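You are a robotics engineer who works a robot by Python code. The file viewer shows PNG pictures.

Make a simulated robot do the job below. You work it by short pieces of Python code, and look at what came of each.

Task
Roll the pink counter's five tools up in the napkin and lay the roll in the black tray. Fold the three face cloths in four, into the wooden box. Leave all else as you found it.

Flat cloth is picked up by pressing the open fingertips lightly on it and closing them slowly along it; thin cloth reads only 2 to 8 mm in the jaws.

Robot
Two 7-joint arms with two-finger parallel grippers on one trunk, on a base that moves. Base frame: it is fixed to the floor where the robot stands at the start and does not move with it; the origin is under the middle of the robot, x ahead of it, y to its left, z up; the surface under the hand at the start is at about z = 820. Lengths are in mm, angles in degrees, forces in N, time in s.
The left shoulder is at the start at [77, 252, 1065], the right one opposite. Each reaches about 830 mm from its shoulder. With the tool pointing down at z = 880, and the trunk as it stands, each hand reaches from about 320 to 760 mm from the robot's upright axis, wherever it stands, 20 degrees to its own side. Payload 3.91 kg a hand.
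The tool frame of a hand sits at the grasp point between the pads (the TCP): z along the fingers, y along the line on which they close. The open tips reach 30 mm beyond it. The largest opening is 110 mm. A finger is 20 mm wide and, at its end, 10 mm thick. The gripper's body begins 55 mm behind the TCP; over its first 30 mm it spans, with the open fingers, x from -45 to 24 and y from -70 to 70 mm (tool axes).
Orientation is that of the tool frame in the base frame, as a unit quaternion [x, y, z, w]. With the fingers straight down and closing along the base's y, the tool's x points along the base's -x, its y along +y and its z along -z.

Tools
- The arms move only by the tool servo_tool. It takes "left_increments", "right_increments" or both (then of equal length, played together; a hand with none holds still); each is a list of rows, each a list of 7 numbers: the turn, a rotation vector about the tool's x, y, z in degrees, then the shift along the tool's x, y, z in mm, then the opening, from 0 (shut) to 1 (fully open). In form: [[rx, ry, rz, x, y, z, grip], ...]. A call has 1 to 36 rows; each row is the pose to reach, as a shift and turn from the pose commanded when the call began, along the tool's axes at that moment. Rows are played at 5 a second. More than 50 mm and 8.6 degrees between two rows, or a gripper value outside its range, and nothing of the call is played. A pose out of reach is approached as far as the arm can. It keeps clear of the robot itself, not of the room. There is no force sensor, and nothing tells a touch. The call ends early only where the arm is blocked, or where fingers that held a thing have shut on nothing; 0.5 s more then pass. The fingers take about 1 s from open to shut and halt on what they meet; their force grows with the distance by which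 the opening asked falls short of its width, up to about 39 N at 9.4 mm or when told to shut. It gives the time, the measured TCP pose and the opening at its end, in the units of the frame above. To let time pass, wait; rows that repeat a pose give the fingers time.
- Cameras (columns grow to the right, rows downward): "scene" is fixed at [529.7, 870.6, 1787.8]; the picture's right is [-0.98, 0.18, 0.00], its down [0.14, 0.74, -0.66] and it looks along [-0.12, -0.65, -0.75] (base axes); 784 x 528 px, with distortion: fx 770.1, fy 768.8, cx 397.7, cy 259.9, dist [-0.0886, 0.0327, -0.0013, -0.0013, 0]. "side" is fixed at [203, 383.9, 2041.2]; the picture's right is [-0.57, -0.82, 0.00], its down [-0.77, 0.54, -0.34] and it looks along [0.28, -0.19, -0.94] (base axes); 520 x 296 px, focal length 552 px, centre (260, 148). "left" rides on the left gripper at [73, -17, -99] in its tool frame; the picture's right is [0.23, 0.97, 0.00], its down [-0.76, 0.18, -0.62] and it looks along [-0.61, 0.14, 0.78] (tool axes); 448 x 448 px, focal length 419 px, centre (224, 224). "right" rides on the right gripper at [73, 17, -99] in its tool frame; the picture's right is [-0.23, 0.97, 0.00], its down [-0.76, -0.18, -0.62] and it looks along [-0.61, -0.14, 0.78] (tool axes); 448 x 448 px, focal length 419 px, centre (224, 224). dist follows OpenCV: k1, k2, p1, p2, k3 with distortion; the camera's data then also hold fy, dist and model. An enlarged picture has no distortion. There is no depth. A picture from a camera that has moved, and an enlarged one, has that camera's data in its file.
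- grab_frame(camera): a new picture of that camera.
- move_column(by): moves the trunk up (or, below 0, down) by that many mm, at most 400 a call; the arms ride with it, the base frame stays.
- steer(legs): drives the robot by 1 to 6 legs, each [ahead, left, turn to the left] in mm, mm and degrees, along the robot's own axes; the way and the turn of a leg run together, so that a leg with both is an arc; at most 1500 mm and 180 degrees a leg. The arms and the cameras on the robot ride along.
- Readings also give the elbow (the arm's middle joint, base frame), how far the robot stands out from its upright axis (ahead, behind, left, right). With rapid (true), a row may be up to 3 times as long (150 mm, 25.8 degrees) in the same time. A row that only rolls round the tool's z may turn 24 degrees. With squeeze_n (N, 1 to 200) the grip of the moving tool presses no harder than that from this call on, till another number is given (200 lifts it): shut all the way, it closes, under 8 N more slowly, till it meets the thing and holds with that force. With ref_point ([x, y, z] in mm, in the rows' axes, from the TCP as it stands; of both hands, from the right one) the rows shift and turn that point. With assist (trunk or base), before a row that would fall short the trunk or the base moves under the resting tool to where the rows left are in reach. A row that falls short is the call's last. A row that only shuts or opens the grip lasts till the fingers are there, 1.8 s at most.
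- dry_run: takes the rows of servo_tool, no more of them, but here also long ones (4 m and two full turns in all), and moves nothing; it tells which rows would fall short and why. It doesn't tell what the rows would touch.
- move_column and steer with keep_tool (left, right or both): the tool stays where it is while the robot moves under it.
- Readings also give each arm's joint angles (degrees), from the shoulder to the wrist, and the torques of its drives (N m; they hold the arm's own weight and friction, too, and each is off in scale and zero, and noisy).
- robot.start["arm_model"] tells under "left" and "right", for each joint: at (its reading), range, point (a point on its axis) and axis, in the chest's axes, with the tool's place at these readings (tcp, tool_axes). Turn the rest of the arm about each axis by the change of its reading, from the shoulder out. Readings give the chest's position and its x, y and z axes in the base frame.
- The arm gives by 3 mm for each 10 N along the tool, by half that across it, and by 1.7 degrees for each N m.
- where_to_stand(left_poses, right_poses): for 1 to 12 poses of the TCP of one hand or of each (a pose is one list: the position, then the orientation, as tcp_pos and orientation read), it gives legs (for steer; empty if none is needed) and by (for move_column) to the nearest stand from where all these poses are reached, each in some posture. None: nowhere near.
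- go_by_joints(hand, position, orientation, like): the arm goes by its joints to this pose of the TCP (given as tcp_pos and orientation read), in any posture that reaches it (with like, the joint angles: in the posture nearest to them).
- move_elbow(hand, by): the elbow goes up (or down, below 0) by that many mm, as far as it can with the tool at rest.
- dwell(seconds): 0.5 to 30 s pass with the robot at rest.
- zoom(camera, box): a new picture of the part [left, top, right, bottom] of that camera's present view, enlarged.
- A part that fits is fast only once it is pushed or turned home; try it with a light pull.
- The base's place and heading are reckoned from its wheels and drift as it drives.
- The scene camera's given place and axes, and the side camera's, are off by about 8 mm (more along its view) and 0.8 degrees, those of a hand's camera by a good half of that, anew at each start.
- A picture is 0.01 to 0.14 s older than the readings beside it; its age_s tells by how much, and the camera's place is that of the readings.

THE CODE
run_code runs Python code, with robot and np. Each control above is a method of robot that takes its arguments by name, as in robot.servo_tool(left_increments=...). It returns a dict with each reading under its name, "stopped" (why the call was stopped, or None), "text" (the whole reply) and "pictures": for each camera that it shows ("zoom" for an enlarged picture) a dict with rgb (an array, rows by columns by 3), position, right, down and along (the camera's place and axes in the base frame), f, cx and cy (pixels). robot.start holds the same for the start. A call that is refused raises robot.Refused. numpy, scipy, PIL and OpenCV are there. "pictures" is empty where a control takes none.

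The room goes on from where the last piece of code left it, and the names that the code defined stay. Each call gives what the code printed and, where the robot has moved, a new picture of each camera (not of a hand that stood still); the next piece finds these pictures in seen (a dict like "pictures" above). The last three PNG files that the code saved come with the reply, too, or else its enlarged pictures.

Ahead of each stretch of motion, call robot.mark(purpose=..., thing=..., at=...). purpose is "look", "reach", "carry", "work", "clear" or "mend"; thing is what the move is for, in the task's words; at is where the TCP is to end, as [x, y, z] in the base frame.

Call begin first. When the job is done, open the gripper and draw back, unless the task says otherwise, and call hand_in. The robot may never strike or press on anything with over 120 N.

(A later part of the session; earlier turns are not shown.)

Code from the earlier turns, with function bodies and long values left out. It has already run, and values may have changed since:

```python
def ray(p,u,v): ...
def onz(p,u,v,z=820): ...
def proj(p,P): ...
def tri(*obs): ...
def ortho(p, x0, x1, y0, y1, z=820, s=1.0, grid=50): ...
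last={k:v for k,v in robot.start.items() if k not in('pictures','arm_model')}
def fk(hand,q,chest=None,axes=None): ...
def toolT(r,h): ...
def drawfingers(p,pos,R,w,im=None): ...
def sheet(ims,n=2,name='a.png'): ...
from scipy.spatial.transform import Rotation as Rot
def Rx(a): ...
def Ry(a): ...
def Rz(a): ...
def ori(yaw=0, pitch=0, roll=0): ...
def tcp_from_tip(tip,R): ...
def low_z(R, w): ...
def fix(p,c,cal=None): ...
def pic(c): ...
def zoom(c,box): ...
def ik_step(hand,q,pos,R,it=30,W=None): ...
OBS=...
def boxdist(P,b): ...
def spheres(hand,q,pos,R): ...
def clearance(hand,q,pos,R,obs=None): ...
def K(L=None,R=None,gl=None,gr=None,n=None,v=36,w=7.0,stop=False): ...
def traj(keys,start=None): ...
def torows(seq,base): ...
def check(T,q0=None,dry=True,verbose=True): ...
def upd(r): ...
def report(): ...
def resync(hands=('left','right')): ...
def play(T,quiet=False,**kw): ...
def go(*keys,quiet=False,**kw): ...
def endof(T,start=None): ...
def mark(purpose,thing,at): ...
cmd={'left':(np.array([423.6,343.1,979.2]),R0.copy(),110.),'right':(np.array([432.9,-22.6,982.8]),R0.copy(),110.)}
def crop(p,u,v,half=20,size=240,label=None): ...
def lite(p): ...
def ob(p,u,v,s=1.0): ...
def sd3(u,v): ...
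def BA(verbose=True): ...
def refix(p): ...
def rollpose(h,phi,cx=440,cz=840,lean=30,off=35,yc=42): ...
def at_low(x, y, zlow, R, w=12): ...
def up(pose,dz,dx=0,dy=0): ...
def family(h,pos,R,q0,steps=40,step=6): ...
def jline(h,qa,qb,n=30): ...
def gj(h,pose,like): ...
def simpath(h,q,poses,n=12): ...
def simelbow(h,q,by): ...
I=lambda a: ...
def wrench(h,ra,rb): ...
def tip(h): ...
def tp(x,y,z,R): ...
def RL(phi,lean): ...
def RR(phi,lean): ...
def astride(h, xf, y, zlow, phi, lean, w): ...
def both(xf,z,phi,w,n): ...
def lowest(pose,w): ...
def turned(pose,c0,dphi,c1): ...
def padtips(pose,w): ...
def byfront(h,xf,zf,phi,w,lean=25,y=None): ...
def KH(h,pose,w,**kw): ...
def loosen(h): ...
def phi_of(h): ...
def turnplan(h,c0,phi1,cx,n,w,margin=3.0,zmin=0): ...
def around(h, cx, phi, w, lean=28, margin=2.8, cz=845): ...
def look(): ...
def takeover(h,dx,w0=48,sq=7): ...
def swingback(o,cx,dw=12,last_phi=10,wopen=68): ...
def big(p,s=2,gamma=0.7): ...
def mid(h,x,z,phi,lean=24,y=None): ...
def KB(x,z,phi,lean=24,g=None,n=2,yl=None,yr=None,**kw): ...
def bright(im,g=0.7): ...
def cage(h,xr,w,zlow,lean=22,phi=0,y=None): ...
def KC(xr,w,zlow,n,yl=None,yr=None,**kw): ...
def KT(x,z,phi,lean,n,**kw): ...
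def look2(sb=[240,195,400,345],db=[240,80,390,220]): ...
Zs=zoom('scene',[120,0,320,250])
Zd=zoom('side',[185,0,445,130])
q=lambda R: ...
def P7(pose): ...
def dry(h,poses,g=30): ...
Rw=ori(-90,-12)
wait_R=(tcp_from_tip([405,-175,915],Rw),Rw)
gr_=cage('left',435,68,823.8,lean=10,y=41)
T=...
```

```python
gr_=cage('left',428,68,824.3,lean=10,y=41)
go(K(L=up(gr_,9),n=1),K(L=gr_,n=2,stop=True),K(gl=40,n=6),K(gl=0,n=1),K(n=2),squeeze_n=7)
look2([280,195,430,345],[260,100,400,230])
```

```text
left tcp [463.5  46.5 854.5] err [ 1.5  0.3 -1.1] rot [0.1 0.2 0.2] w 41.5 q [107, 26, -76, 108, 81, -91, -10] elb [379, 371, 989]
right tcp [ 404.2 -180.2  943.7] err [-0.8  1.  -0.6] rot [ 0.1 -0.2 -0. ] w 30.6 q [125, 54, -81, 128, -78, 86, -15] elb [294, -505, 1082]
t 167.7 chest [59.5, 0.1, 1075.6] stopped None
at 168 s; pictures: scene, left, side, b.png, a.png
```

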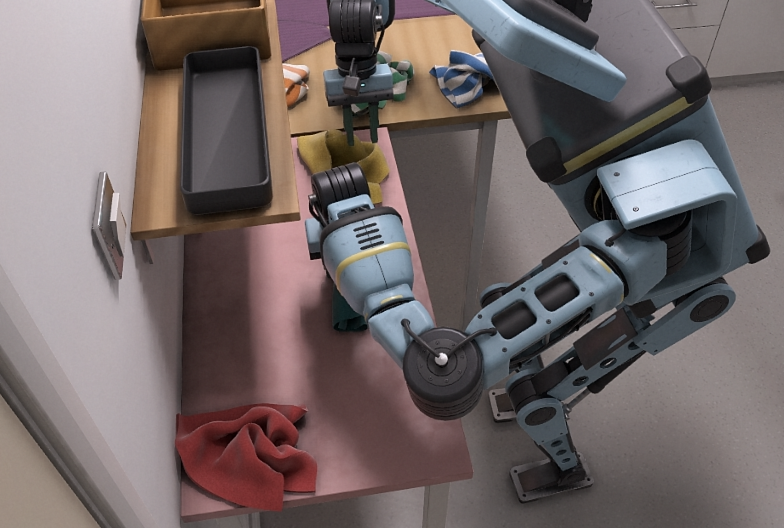

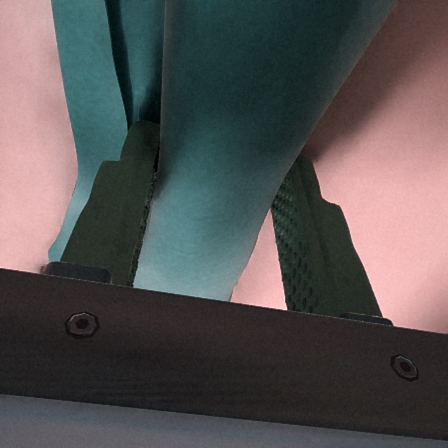

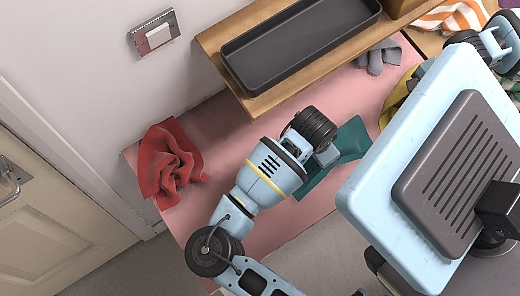

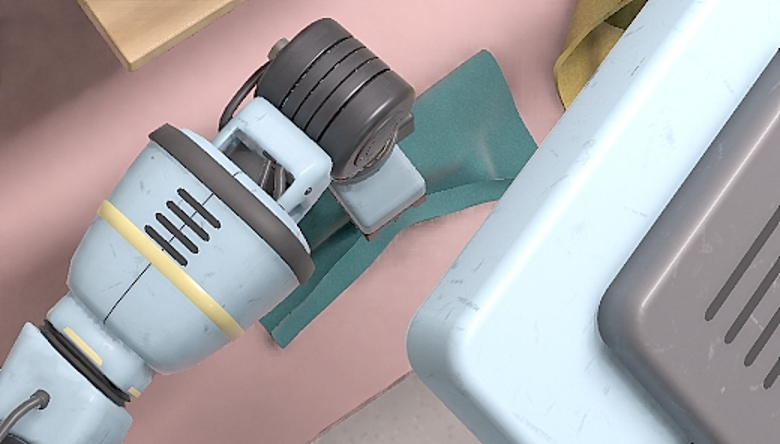

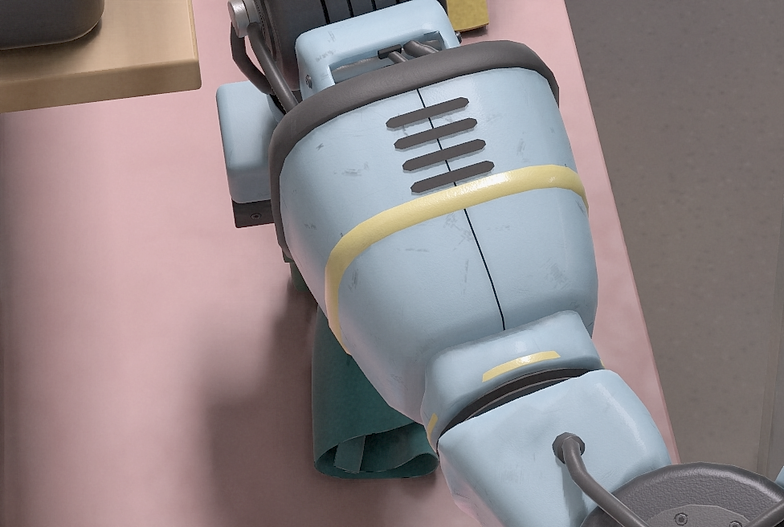

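```python
mark('carry','napkin roll',mid('left',615,1116,-10,10,20)[0])
T=traj([K(L=mid('left',454,838,-3,10,41),n=3),K(L=mid('left',440,885,-5,10,38),n=4)])
check(T,dry=False); play(T); look2([280,170,430,345],[260,100,400,230])
```

```text
left 7 rows; ikerr 0.1 q [112, 26, -73, 116, 83, -95, -2] elbow [385, 372, 1020] {'shelf': (29, 'wrist', 0)}
STOPPED stopped in row 7 (left hand): the held thing left the tool; the commanded pose is now the measured one
time: 169.4
left_tcp_pos: [439.2, 43.5, 911.1]
left_orientation: [0.705, 0.703, -0.032, 0.09]
left_gripper_width: 30.3
left_joint angles: [112.4, 26.1, -73.5, 116.0, 82.9, -94.6, -2.6]
left_joint torques: [13.89, 0.74, 6.08, 0.55, -0.1, 0.21, 0.09]
left_elbow: [385.1, 373.0, 1020.9]
right_tcp_pos: [404.2, -180.3, 943.7]
right_orientation: [0.703, 0.703, 0.076, -0.073]
right_gripper_width: 30.6
right_joint angles: [125.3, 54.3, -80.8, 128.1, -78.2, 86.3, -15.3]
right_joint torques: [13.61, -1.39, 8.05, -1.55, 0.19, -0.47, 0.05]
right_elbow: [294.2, -505.1, 1082.1]
left joints allow a turn about the tool's z of: [170.0, -180.0]
trunk travel left (down, up): [-328.0, 187.0]
robot x, y, heading: [-4.5, 4.2, -0.2]
stands out: [490.0, 310.0, 440.0, 570.0]
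chest position: [59.4, -0.0, 1075.5]
chest axes: [[0.8472, 0.0, -0.5312], [0.0, 1.0, 0.0001], [0.5312, -0.0001, 0.8472]]
stopped in row 7 (left hand): the held thing left the tool; the commanded pose is now the measured one
left tcp [439.2  43.5 911.1] err [ 1.8  0.3 -3.3] rot [0.1 0.3 0.3] w 30.3 q [112, 26, -74, 116, 83, -95, -3] elb [385, 373, 1021]
right tcp [ 404.2 -180.3  943.7] err [-0.8  0.9 -0.6] rot [ 0.1 -0.2 -0. ] w 30.6 q [125, 54, -81, 128, -78, 86, -15] elb [294, -505, 1082]
t 169.4 chest [59.4, -0.0, 1075.5] stopped stopped in row 7 (left hand): the held thing left the tool; the commanded pose is now the measured one
Traceback (most recent call last):
  File "code68", line 4, in <module>
    check(T,dry=False); play(T); look2([280,170,430,345],[260,100,400,230])
                        ~~~~^^^
RuntimeError: stopped
at 169 s; pictures: scene, left, side
```

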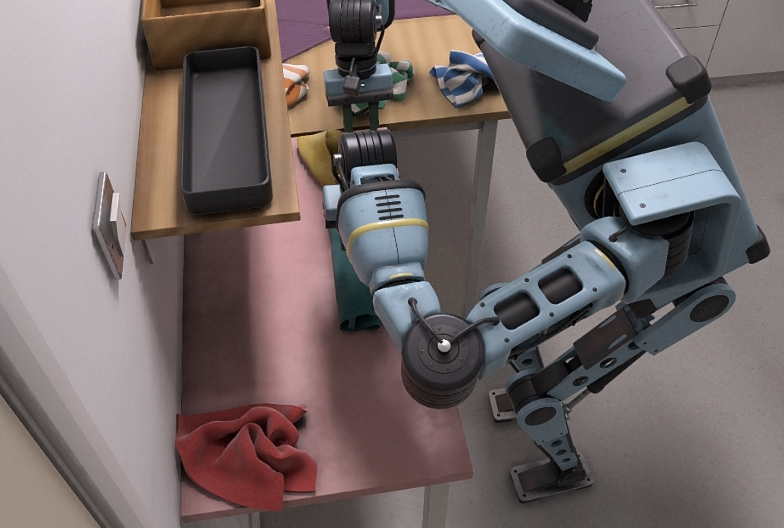

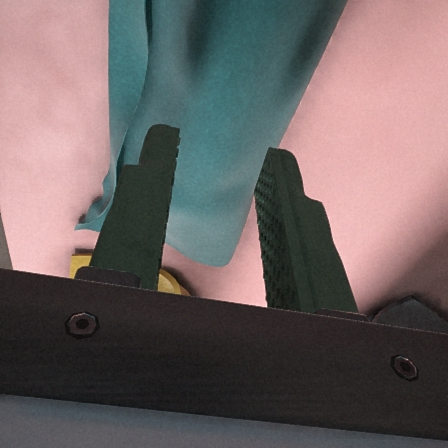

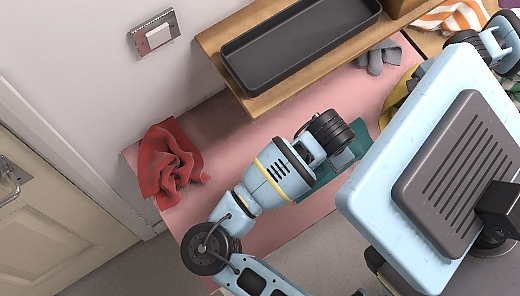

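```python
resync(('left',)); cmd['left']=(cmd['left'][0],cmd['left'][1],30.3)
big(zoom('scene',[315,280,405,345]),1.2).save('a.png')
sheet([bright(ortho(pic('left'),370,520,-110,130,z=832,s=3,grid=10)),bright(ortho(zoom('side',[270,100,400,230]),370,520,-110,180,z=832,s=3,grid=10))],2,'b.png')
big(zoom('left',[50,0,370,320]),1.6).save('c.png')
```

```text
at 171 s; pictures: a.png, b.png, c.png
```

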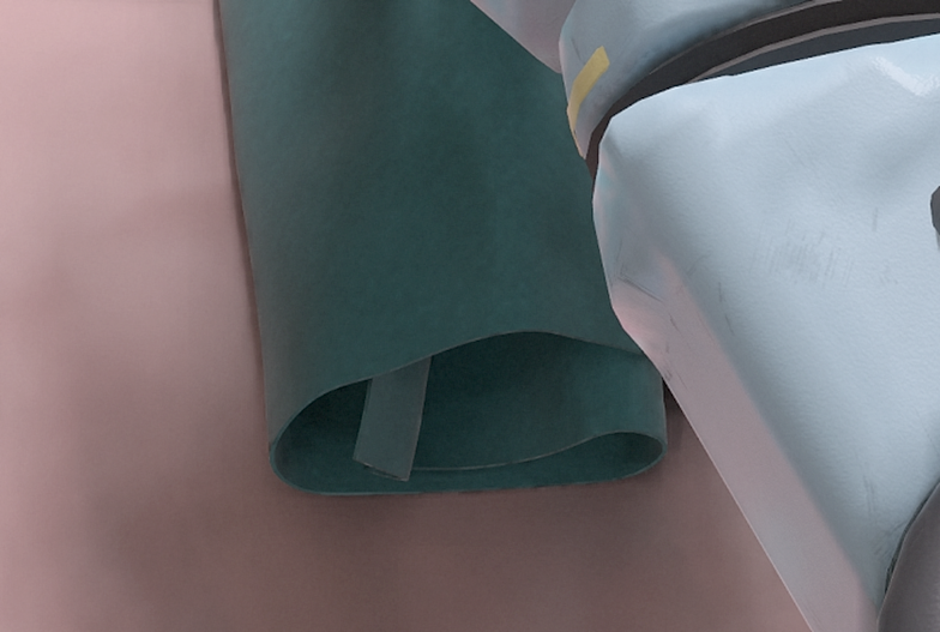

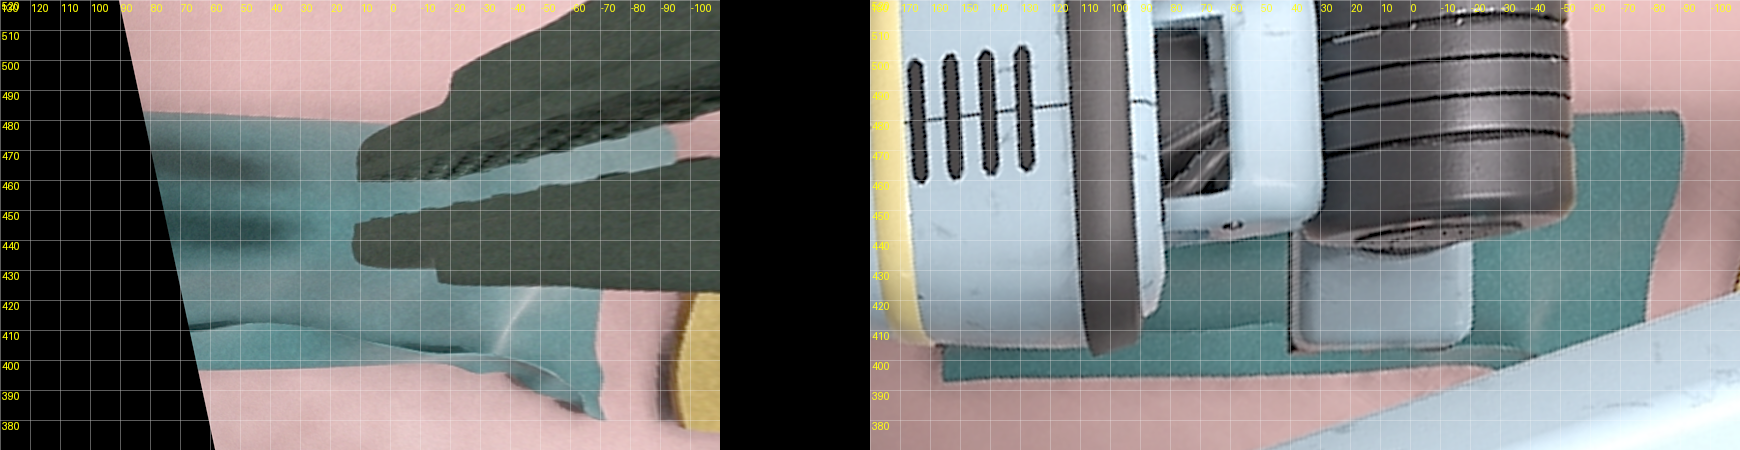

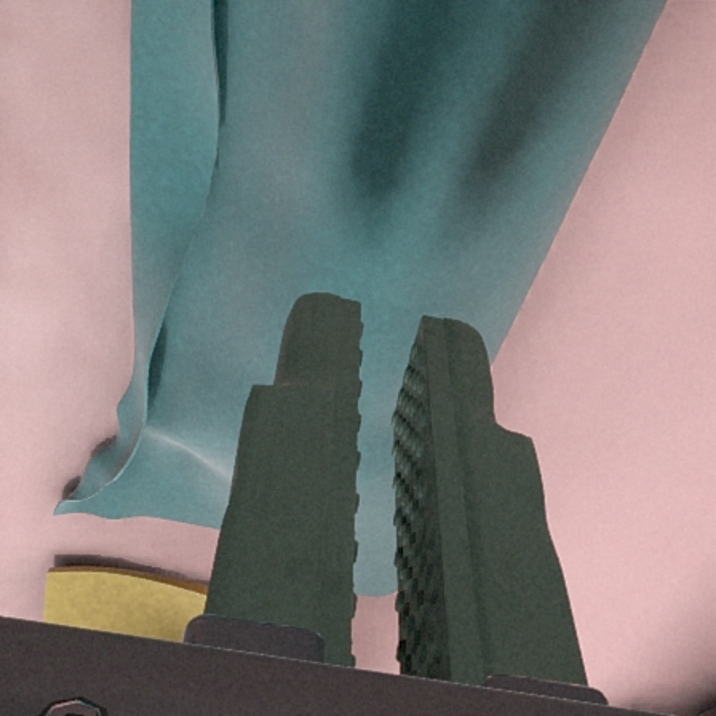

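```python
YE_L,YE_R=136,-58
cl=cage('left',418,72,823.2,lean=8,y=YE_L); cr=cage('right',417,72,823.2,lean=8,y=YE_R)
mark('mend','napkin roll',cl[0])
loosen('left')
T=traj([K(L=up(cl,48,-4,-20),R=up(cr,55,-12,-25),gl=72,gr=72,n=4),K(L=up(cl,22),R=up(cr,24),n=2)])
check(T,dry=False); play(T)
sheet([bright(ortho(pic('left'),380,510,60,190,z=832,s=4,grid=10)),bright(ortho(pic('right'),380,510,-120,10,z=834,s=4,grid=10))],2,'c.png')
look2([280,195,430,345],[260,100,400,230])
```

```text
left 6 rows; ikerr 0.0 q [108, 41, -73, 117, 86, -94, -16] elbow [341, 448, 1006] {'shelf': (23, 'wrist', 4), 'tray': (58, 'wrist', 3)}
right 6 rows; ikerr 0.0 q [121, 29, -88, 111, -89, 83, -8] elbow [381, -388, 1061] {'shelf': (22, 'wrist', 5), 'tray': (58, 'wrist', 5), 'box': (43, 'fore', 5)}
left tcp [453.8 140.3 875.7] err [-0.2  0.1 -0.6] rot [-0.1 -0.2  0.1] w 72.4 q [106, 41, -72, 117, 85, -94, -16] elb [340, 448, 1005]
right tcp [454.9 -61.5 880.3] err [-0.4  0.7 -0.3] rot [ 0.2 -0.2 -0.1] w 71.7 q [120, 29, -88, 111, -90, 84, -8] elb [381, -388, 1060]
t 172.7 chest [59.1, -0.1, 1078.6] stopped None
at 173 s; pictures: scene, right, left, side, c.png, b.png, a.png
```

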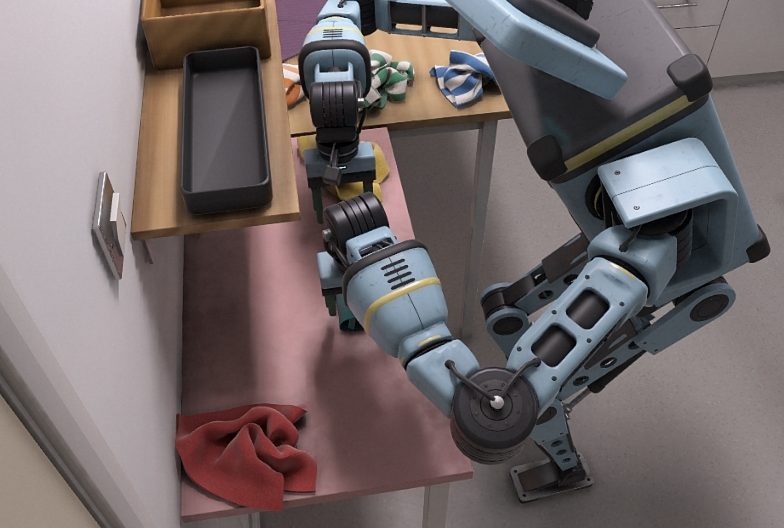

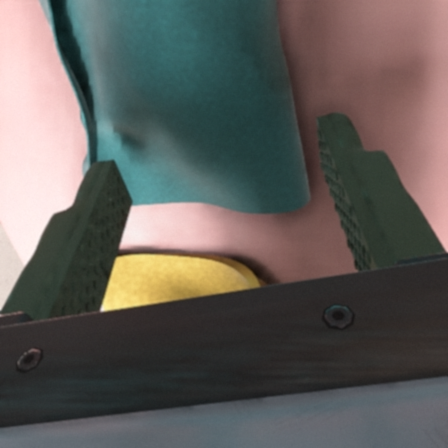

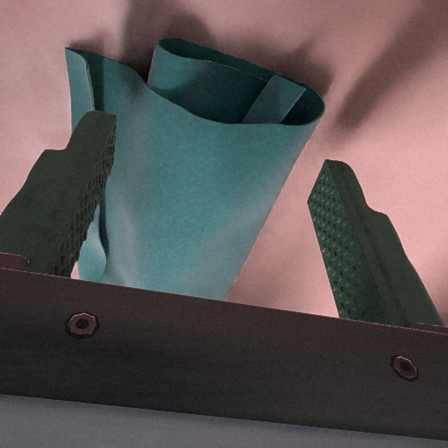

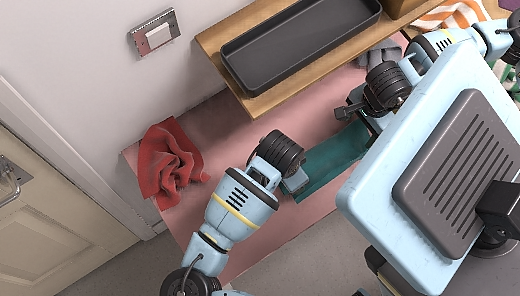

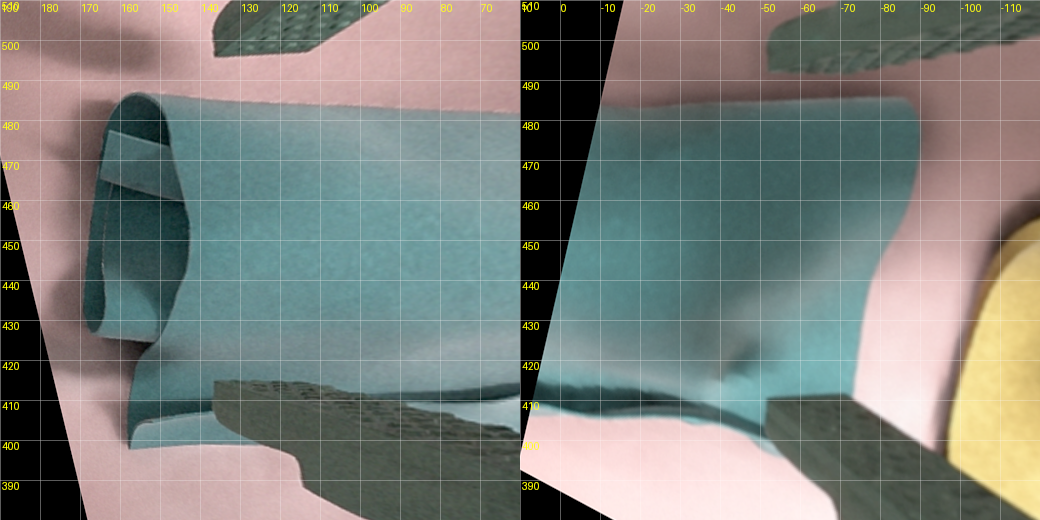

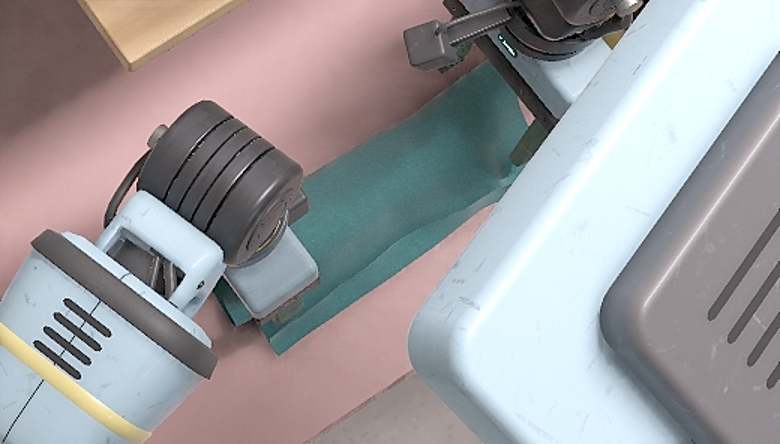

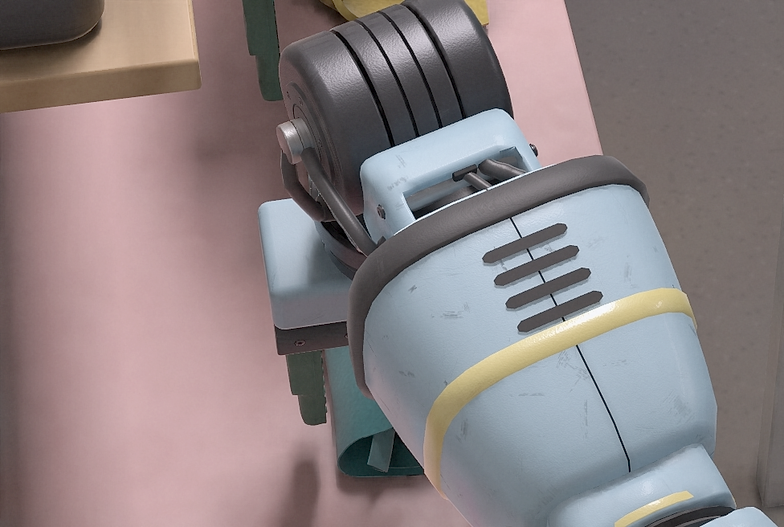

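```python
YE_L,YE_R=137,-62
cl=cage('left',420,72,822.8,lean=6,y=YE_L); cr=cage('right',416,74,822.6,lean=6,y=YE_R)
T=traj([K(L=cl,R=cr,gl=72,gr=74,n=3,stop=True),K(L=up(cl,0,-2),R=up(cr,0,1),gl=0,gr=0,n=11,stop=True),K(n=2)])
check(T,dry=False); play(T,squeeze_n=30)
look2([280,195,430,345],[260,100,400,230])
```

```text
left 16 rows; ikerr 0.2 q [105, 40, -75, 116, 82, -94, -16] elbow [341, 443, 997] {'shelf': (26, 'wrist', 0)}
right 16 rows; ikerr 0.2 q [119, 29, -90, 110, -92, 83, -8] elbow [382, -385, 1051] {'shelf': (24, 'wrist', 0), 'box': (46, 'fore', 0)}
left tcp [453.8 139.5 854. ] err [-0.2 -0.6  0.3] rot [ 0.1 -0.1  0.2] w 3.7 q [105, 40, -74, 116, 82, -94, -16] elb [341, 443, 996]
right tcp [455.9 -64.  855.7] err [-0.4  1.1 -0.1] rot [ 0.4 -0.2 -0.2] w 3.4 q [118, 29, -90, 110, -93, 83, -8] elb [382, -385, 1049]
t 197.2 chest [59.1, -0.1, 1078.6] stopped None
at 197 s; pictures: scene, right, left, side, b.png, a.png
```

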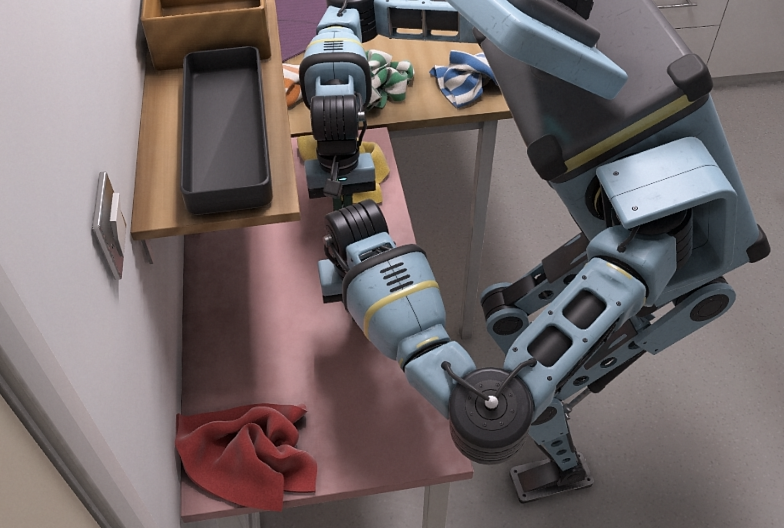

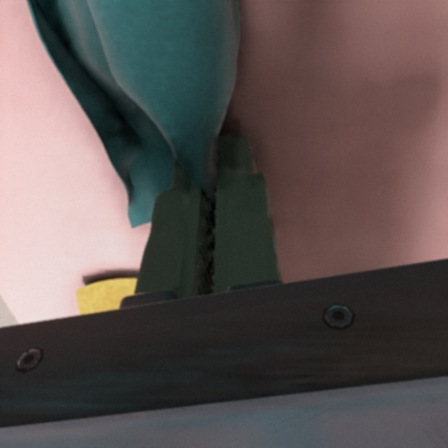

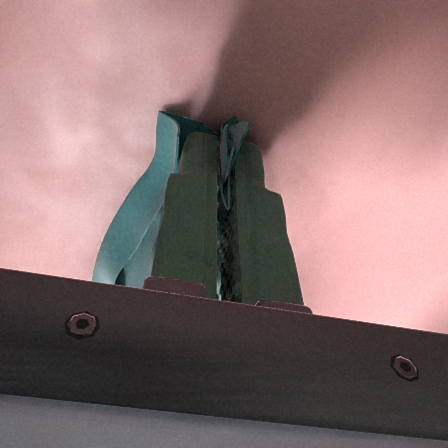

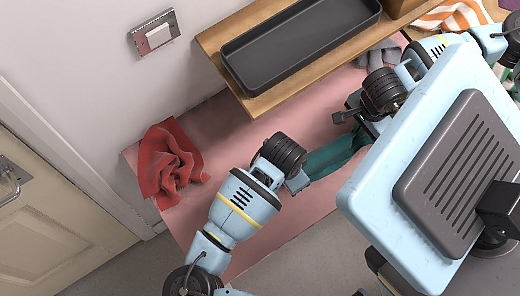

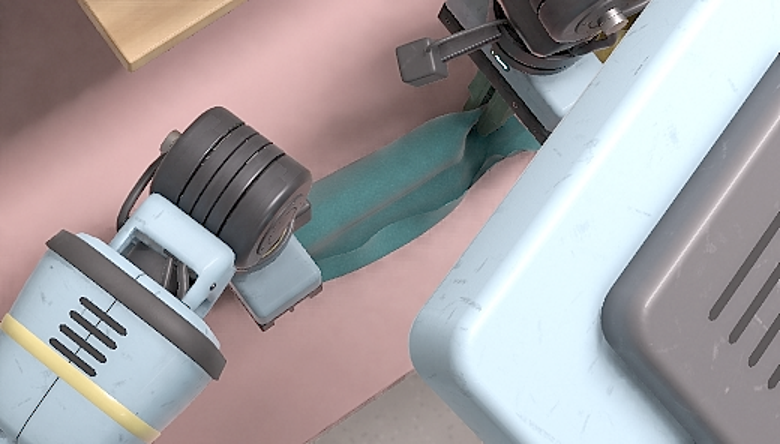

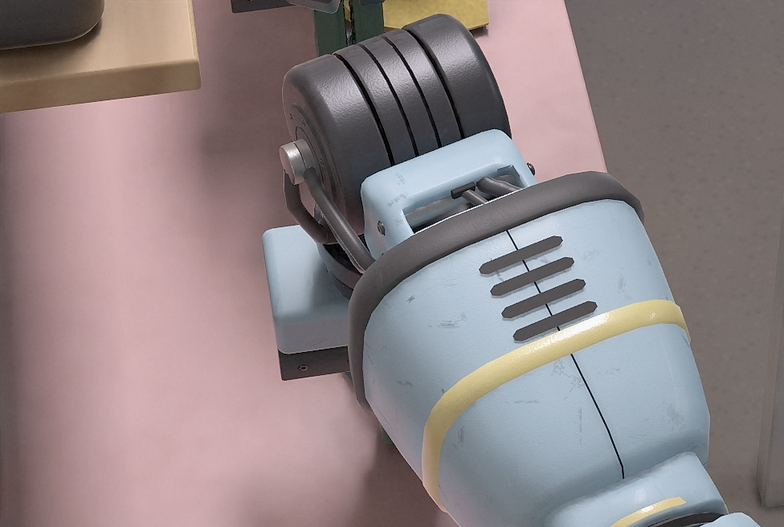

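```python
def KE(x,yc,z,phi,lean,n,half=99.5,**kw): return K(L=mid('left',x,z,phi,lean,yc+half),R=mid('right',x,z,phi,lean,yc-half),n=n,**kw)
mark('carry','napkin roll',mid('left',612,1116,-10,6,113)[0])
T=traj([KE(449,37.5,836,-2,6,3),KE(440,36,885,-4,6,4)])
check(T,dry=False); play(T); look2([280,170,430,345],[260,100,400,230])
```

```text
left 7 rows; ikerr 0.2 q [111, 40, -71, 122, 86, -98, -11] elbow [345, 446, 1025] {'shelf': (34, 'wrist', 0)}
right 7 rows; ikerr 0.2 q [125, 30, -86, 116, -89, 87, -3] elbow [380, -391, 1084] {'shelf': (30, 'fore', 0), 'box': (52, 'fore', 0)}
left tcp [437.6 138.5 914.7] err [-0.3 -0.1 -0.1] rot [ 0.  -0.1 -0.3] w 3.7 q [112, 41, -71, 122, 87, -98, -11] elb [345, 447, 1027]
right tcp [439.1 -65.6 916.8] err [-1.1  1.  -0.3] rot [ 0.3 -0.4 -0.1] w 3.4 q [126, 30, -87, 117, -89, 87, -3] elb [380, -391, 1086]
t 199.2 chest [59.5, 0.0, 1076.1] stopped None
at 199 s; pictures: scene, right, left, side, b.png, a.png
```

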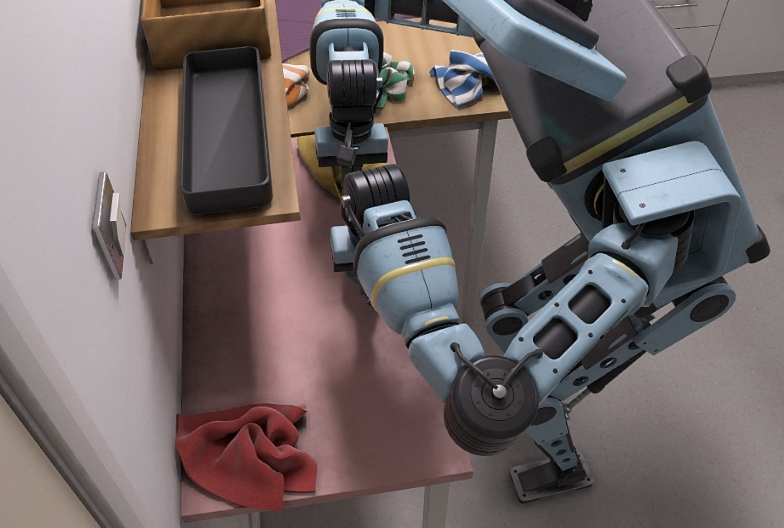

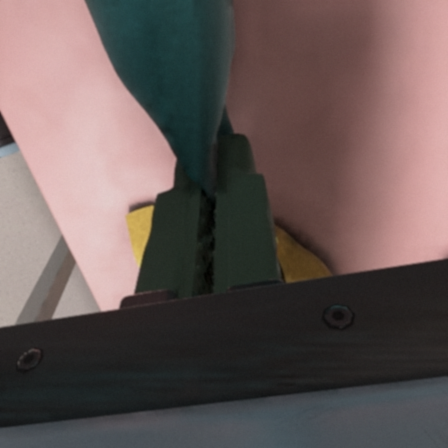

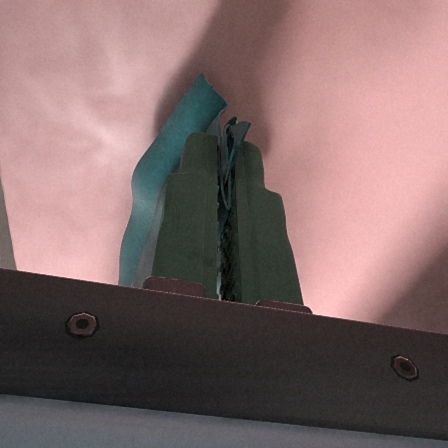

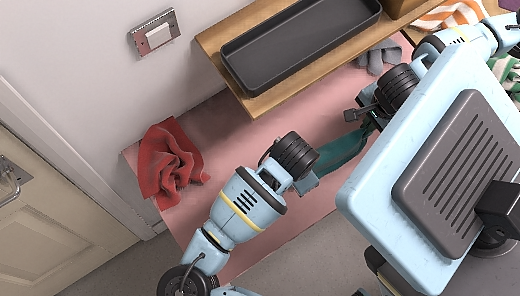

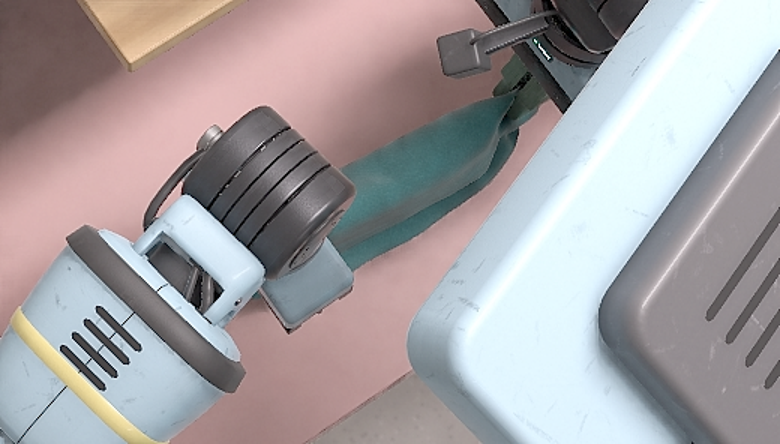

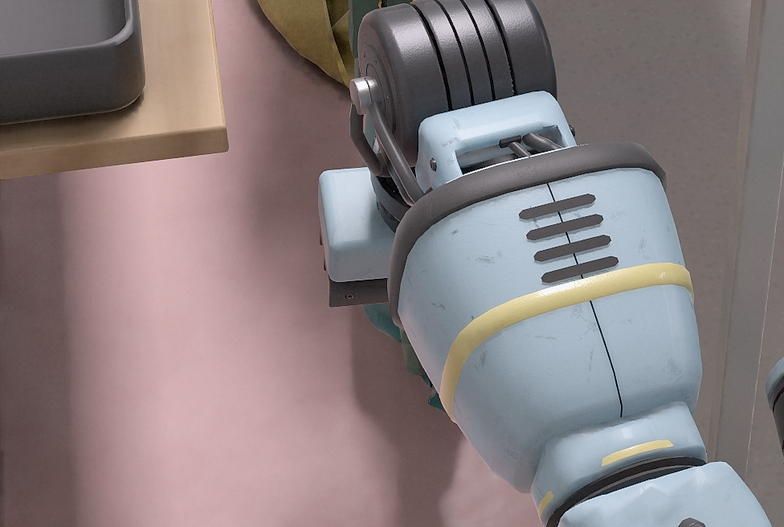

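```python
def column(by,**kw):
    r=robot.move_column(by=by,**kw); upd(r); resync(); report(); print(last['chest axes'],last['trunk travel left (down, up)'],last['stands out']); return r
r=column(160)
T=traj([KE(425,25,1130,-8,6,3),KE(440,18,1205,-14,6,3),KE(540,14,1222,-20,6,3),KE(638,14,1205,-20,6,3),KE(636,14,1150,-14,6,3),KE(610,14,1118,-8,6,3)])
check(T)
```

```text
left tcp [ 438.8  138.8 1072.7] err [0. 0. 0.] rot [0. 0. 0.] w 3.7 q [86, 35, -63, 111, 80, -103, -20] elb [302, 423, 1159]
right tcp [ 439.9  -65.7 1074.6] err [0. 0. 0.] rot [0. 0. 0.] w 3.4 q [98, 27, -79, 106, -95, 93, -12] elb [334, -377, 1213]
t 201.8 chest [6.4, -0.1, 1239.3] stopped None
[[0.972, 0.0, -0.235], [0.0, 1.0, 0.0], [0.235, 0.0, 0.972]] [-488.0, 27.0] [490.0, 280.0, 500.0, 440.0]
left 18 rows; ikerr 0.2 q [103, 17, -69, 64, 79, -98, -46] elbow [352, 324, 1243] {'shelf': (54, 'body', 0), 'wall': (50, 'body', 14), 'tray': (50, 'body', 17)}
right 18 rows; ikerr 0.2 q [107, 14, -77, 60, -95, 94, -44] elbow [355, -304, 1264] {'shelf': (55, 'body', 0), 'wall': (48, 'body', 14), 'tray': (46, 'body', 17), 'box': (20, 'body', 17)}
dry: every row is in reach
at 202 s; pictures: scene, right, left, side
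```

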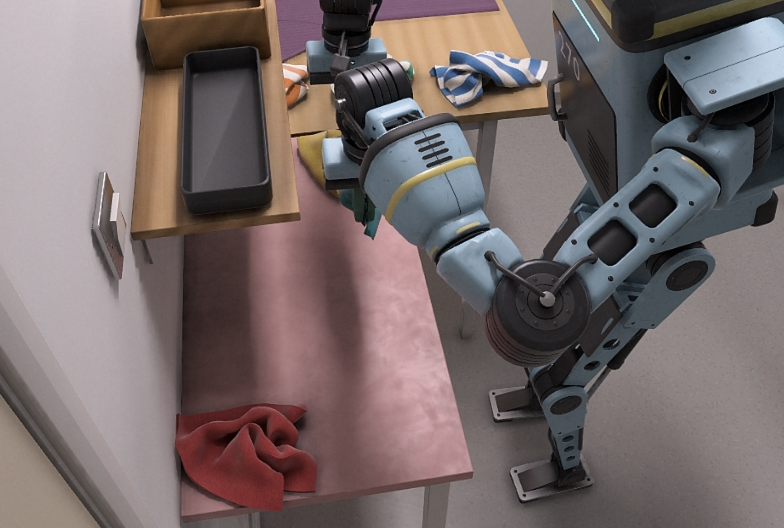

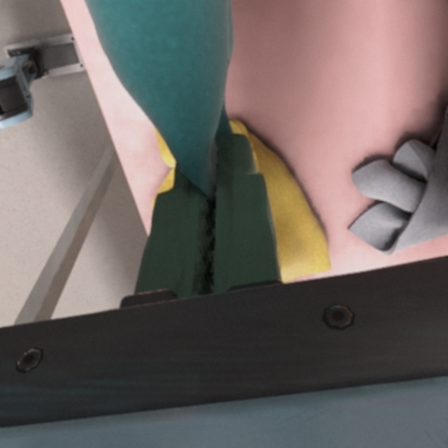

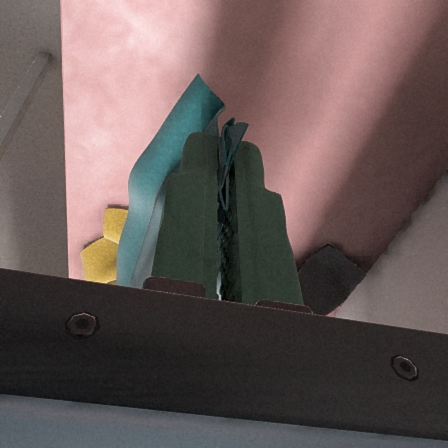

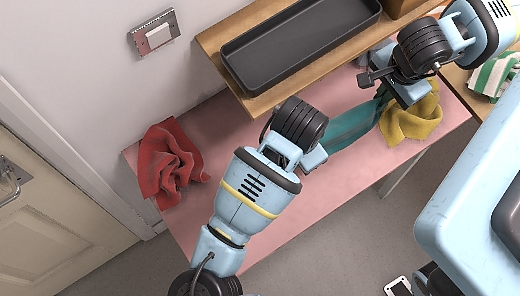

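```python
T=traj([KE(432,28,1120,-8,6,2),KE(452,20,1200,-13,6,3),KE(545,18,1220,-18,6,3),KE(618,18,1208,-18,6,3),KE(634,18,1178,-16,6,2)],)
check(T,dry=False); play(T)
big(zoom('scene',[150,20,330,230]),1.0).save('a.png')
sheet([bright(ortho(pic('left'),530,700,20,200,z=1147,s=3.5,grid=10)),bright(ortho(pic('right'),530,700,-190,-10,z=1149,s=3.5,grid=10))],2,'c.png')
```

```text
left 13 rows; ikerr 0.0 q [109, 17, -68, 62, 76, -97, -48] elbow [351, 320, 1274] {'wall': (55, 'body', 12)}
right 13 rows; ikerr 0.0 q [113, 12, -76, 57, -98, 93, -46] elbow [352, -294, 1295] {'wall': (53, 'body', 12), 'box': (57, 'body', 12)}
left tcp [ 625.4  120.9 1208.2] err [-0.4  0.3  1.5] rot [ 0.1 -0.1  0. ] w 3.7 q [114, 18, -78, 62, 84, -92, -47] elb [345, 327, 1297]
right tcp [ 627.4  -84.5 1212.2] err [-0.7  0.1  3.2] rot [-0.  -0.5  0.2] w 3.1 q [114, 13, -78, 58, -96, 92, -46] elb [350, -296, 1301]
t 205.1 chest [6.2, -0.1, 1239.1] stopped None
at 205 s; pictures: scene, right, left, side, a.png, c.png
```

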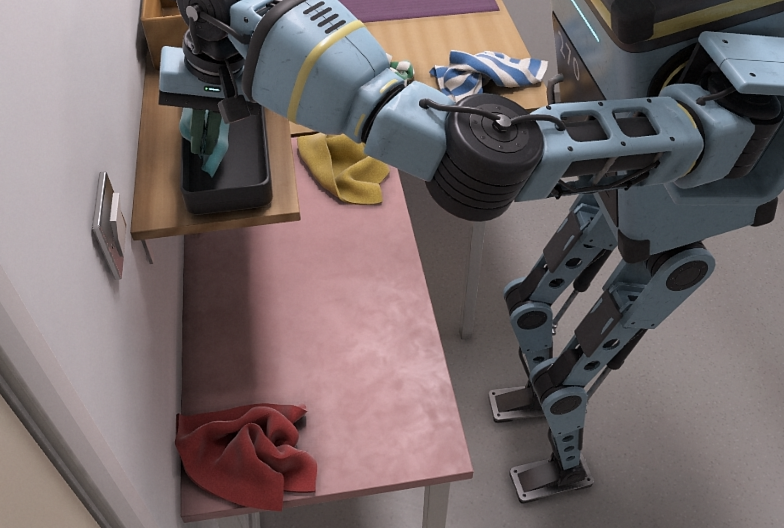

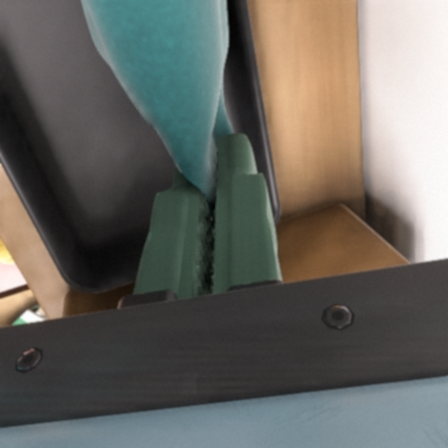

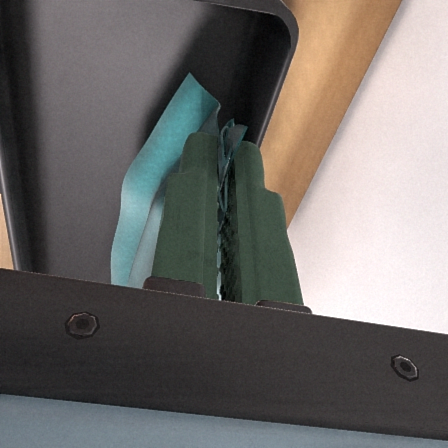

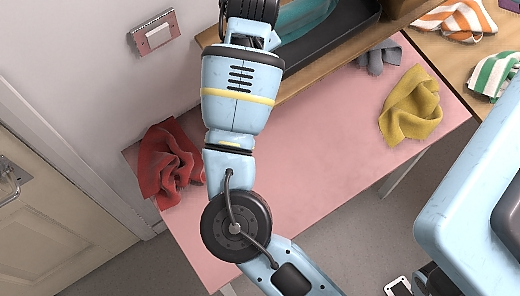

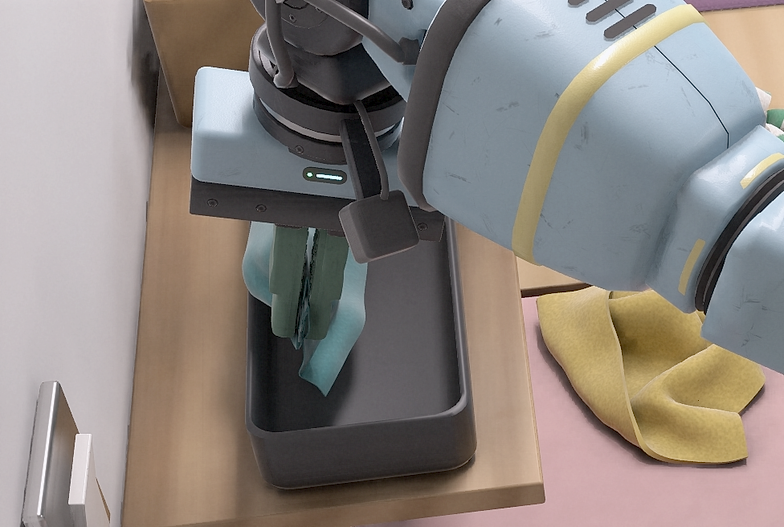

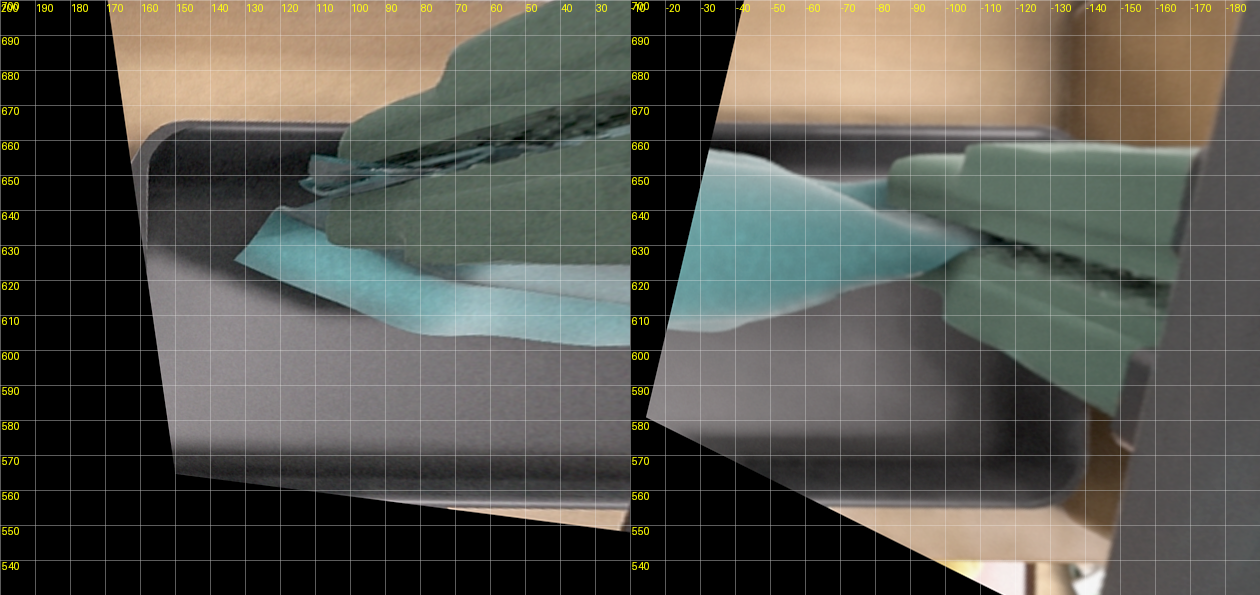

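```python
for h in('left','right'):
    p,R=toolT(last,h); cmd[h]=(p+[0,0,0.6],cmd[h][1],cmd[h][2])
T=traj([KE(642,18,1166,-32,6,3),KE(644,18,1146,-42,6,2),KE(632,18,1132,-42,6,2),KE(616,18,1122,-36,6,3)])
check(T); play(T)
big(zoom('scene',[150,40,330,230]),1.0).save('a.png')
big(zoom('side',[200,0,400,110]),1.6).save('b.png')
```

```text
left 10 rows; ikerr 0.2 q [107, 31, -84, 94, 64, -76, -27] elbow [325, 399, 1255] {'shelf': (38, 'body', 7), 'tray': (23, 'body', 4)}
right 10 rows; ikerr 0.2 q [108, 26, -84, 91, -116, 77, -25] elbow [337, -370, 1260] {'shelf': (40, 'body', 7), 'wall': (59, 'body', 0), 'tray': (21, 'body', 7), 'box': (21, 'body', 5)}
dry: every row is in reach
left tcp [ 598.4  120.7 1146.2] err [-0.1  0.1  0.1] rot [-0.   0.1  0.2] w 3.7 q [107, 31, -84, 94, 64, -76, -27] elb [325, 399, 1255]
right tcp [ 601.2  -84.1 1149.3] err [0.4 0.5 0.9] rot [ 0.2 -0.6  0.2] w 3.1 q [107, 26, -84, 91, -117, 77, -25] elb [337, -370, 1257]
t 207.6 chest [6.3, 0.0, 1238.8] stopped None
at 208 s; pictures: scene, right, left, side, a.png, b.png
```

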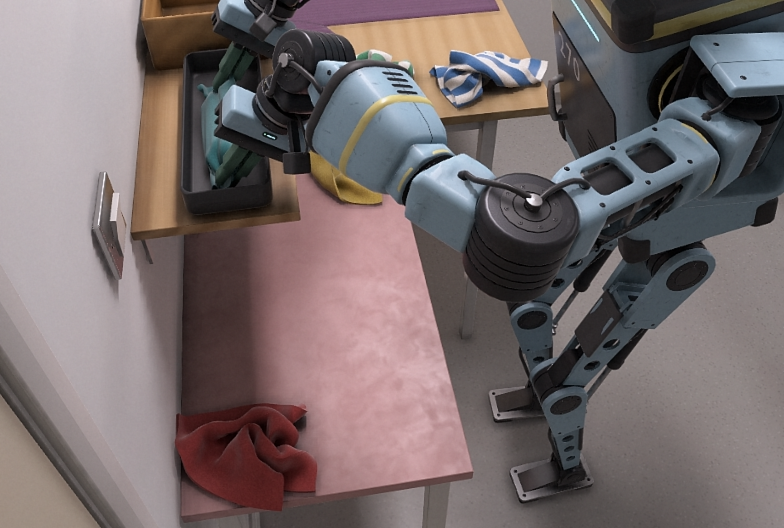

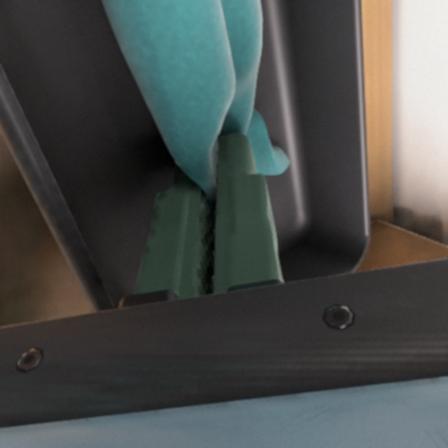

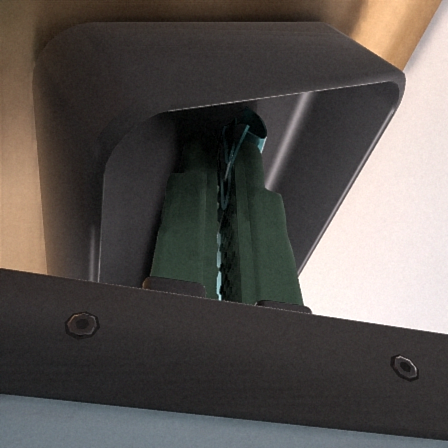

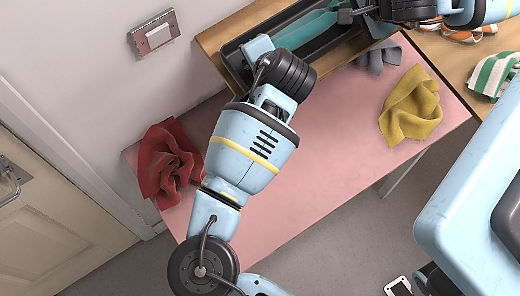

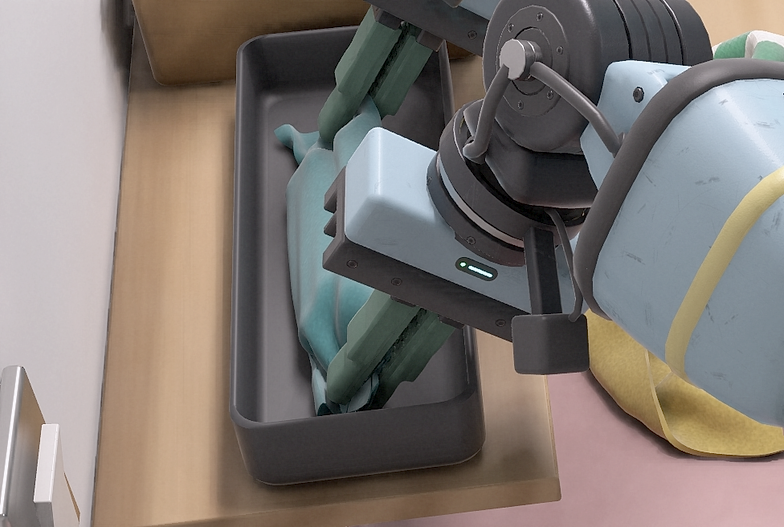

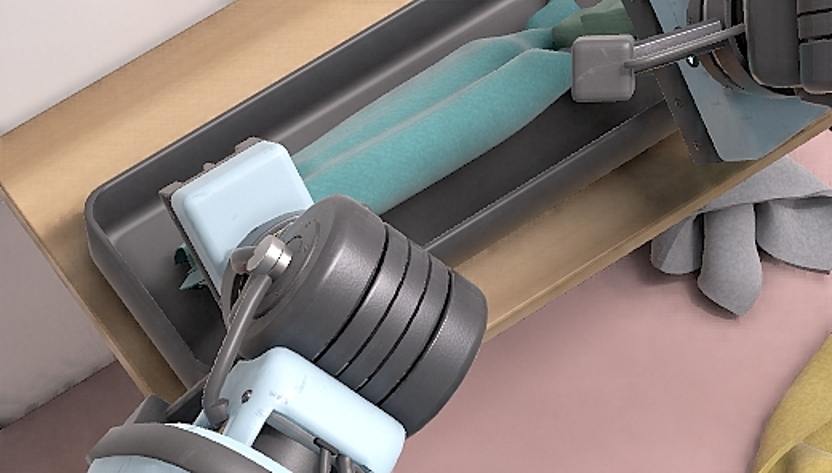

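```python
mark('clear','napkin roll',mid('left',540,1230,-30,8,150)[0])
T=traj([KE(616,18,1119.5,-34,6,1,gl=3,gr=3),KE(621,18,1123,-32,6,3,gl=16,gr=16),KE(623,18,1126,-30,6,2,half=103,gl=28,gr=28),
        KE(610,18,1168,-28,6,4,half=116,gl=32,gr=32),KE(560,25,1225,-28,8,3,half=125)])
check(T,dry=False); play(T)
big(zoom('scene',[150,30,330,230]),1.3).save('a.png')
big(zoom('side',[200,0,400,110]),2.2).save('b.png')
```

```text
left 13 rows; ikerr 0.2 q [116, 36, -76, 96, 82, -89, -32] elbow [304, 423, 1305] {'shelf': (43, 'body', 0), 'tray': (33, 'body', 1)}
right 13 rows; ikerr 0.2 q [117, 28, -76, 92, -99, 90, -28] elbow [323, -385, 1310] {'shelf': (45, 'body', 0), 'tray': (24, 'body', 0), 'box': (14, 'body', 7)}
left tcp [ 545.7  154.6 1251.5] err [-0.4  0.4  0.3] rot [-0.1 -0.1  0.5] w 30.9 q [116, 36, -76, 96, 82, -90, -32] elb [303, 423, 1305]
right tcp [ 547.8 -104.5 1252.5] err [-0.6 -0.3 -1. ] rot [-0.1 -0.4 -0. ] w 30.3 q [117, 29, -77, 93, -99, 89, -28] elb [321, -386, 1314]
t 210.7 chest [5.1, 0.0, 1240.3] stopped None
at 211 s; pictures: scene, right, left, side, a.png, b.png
```

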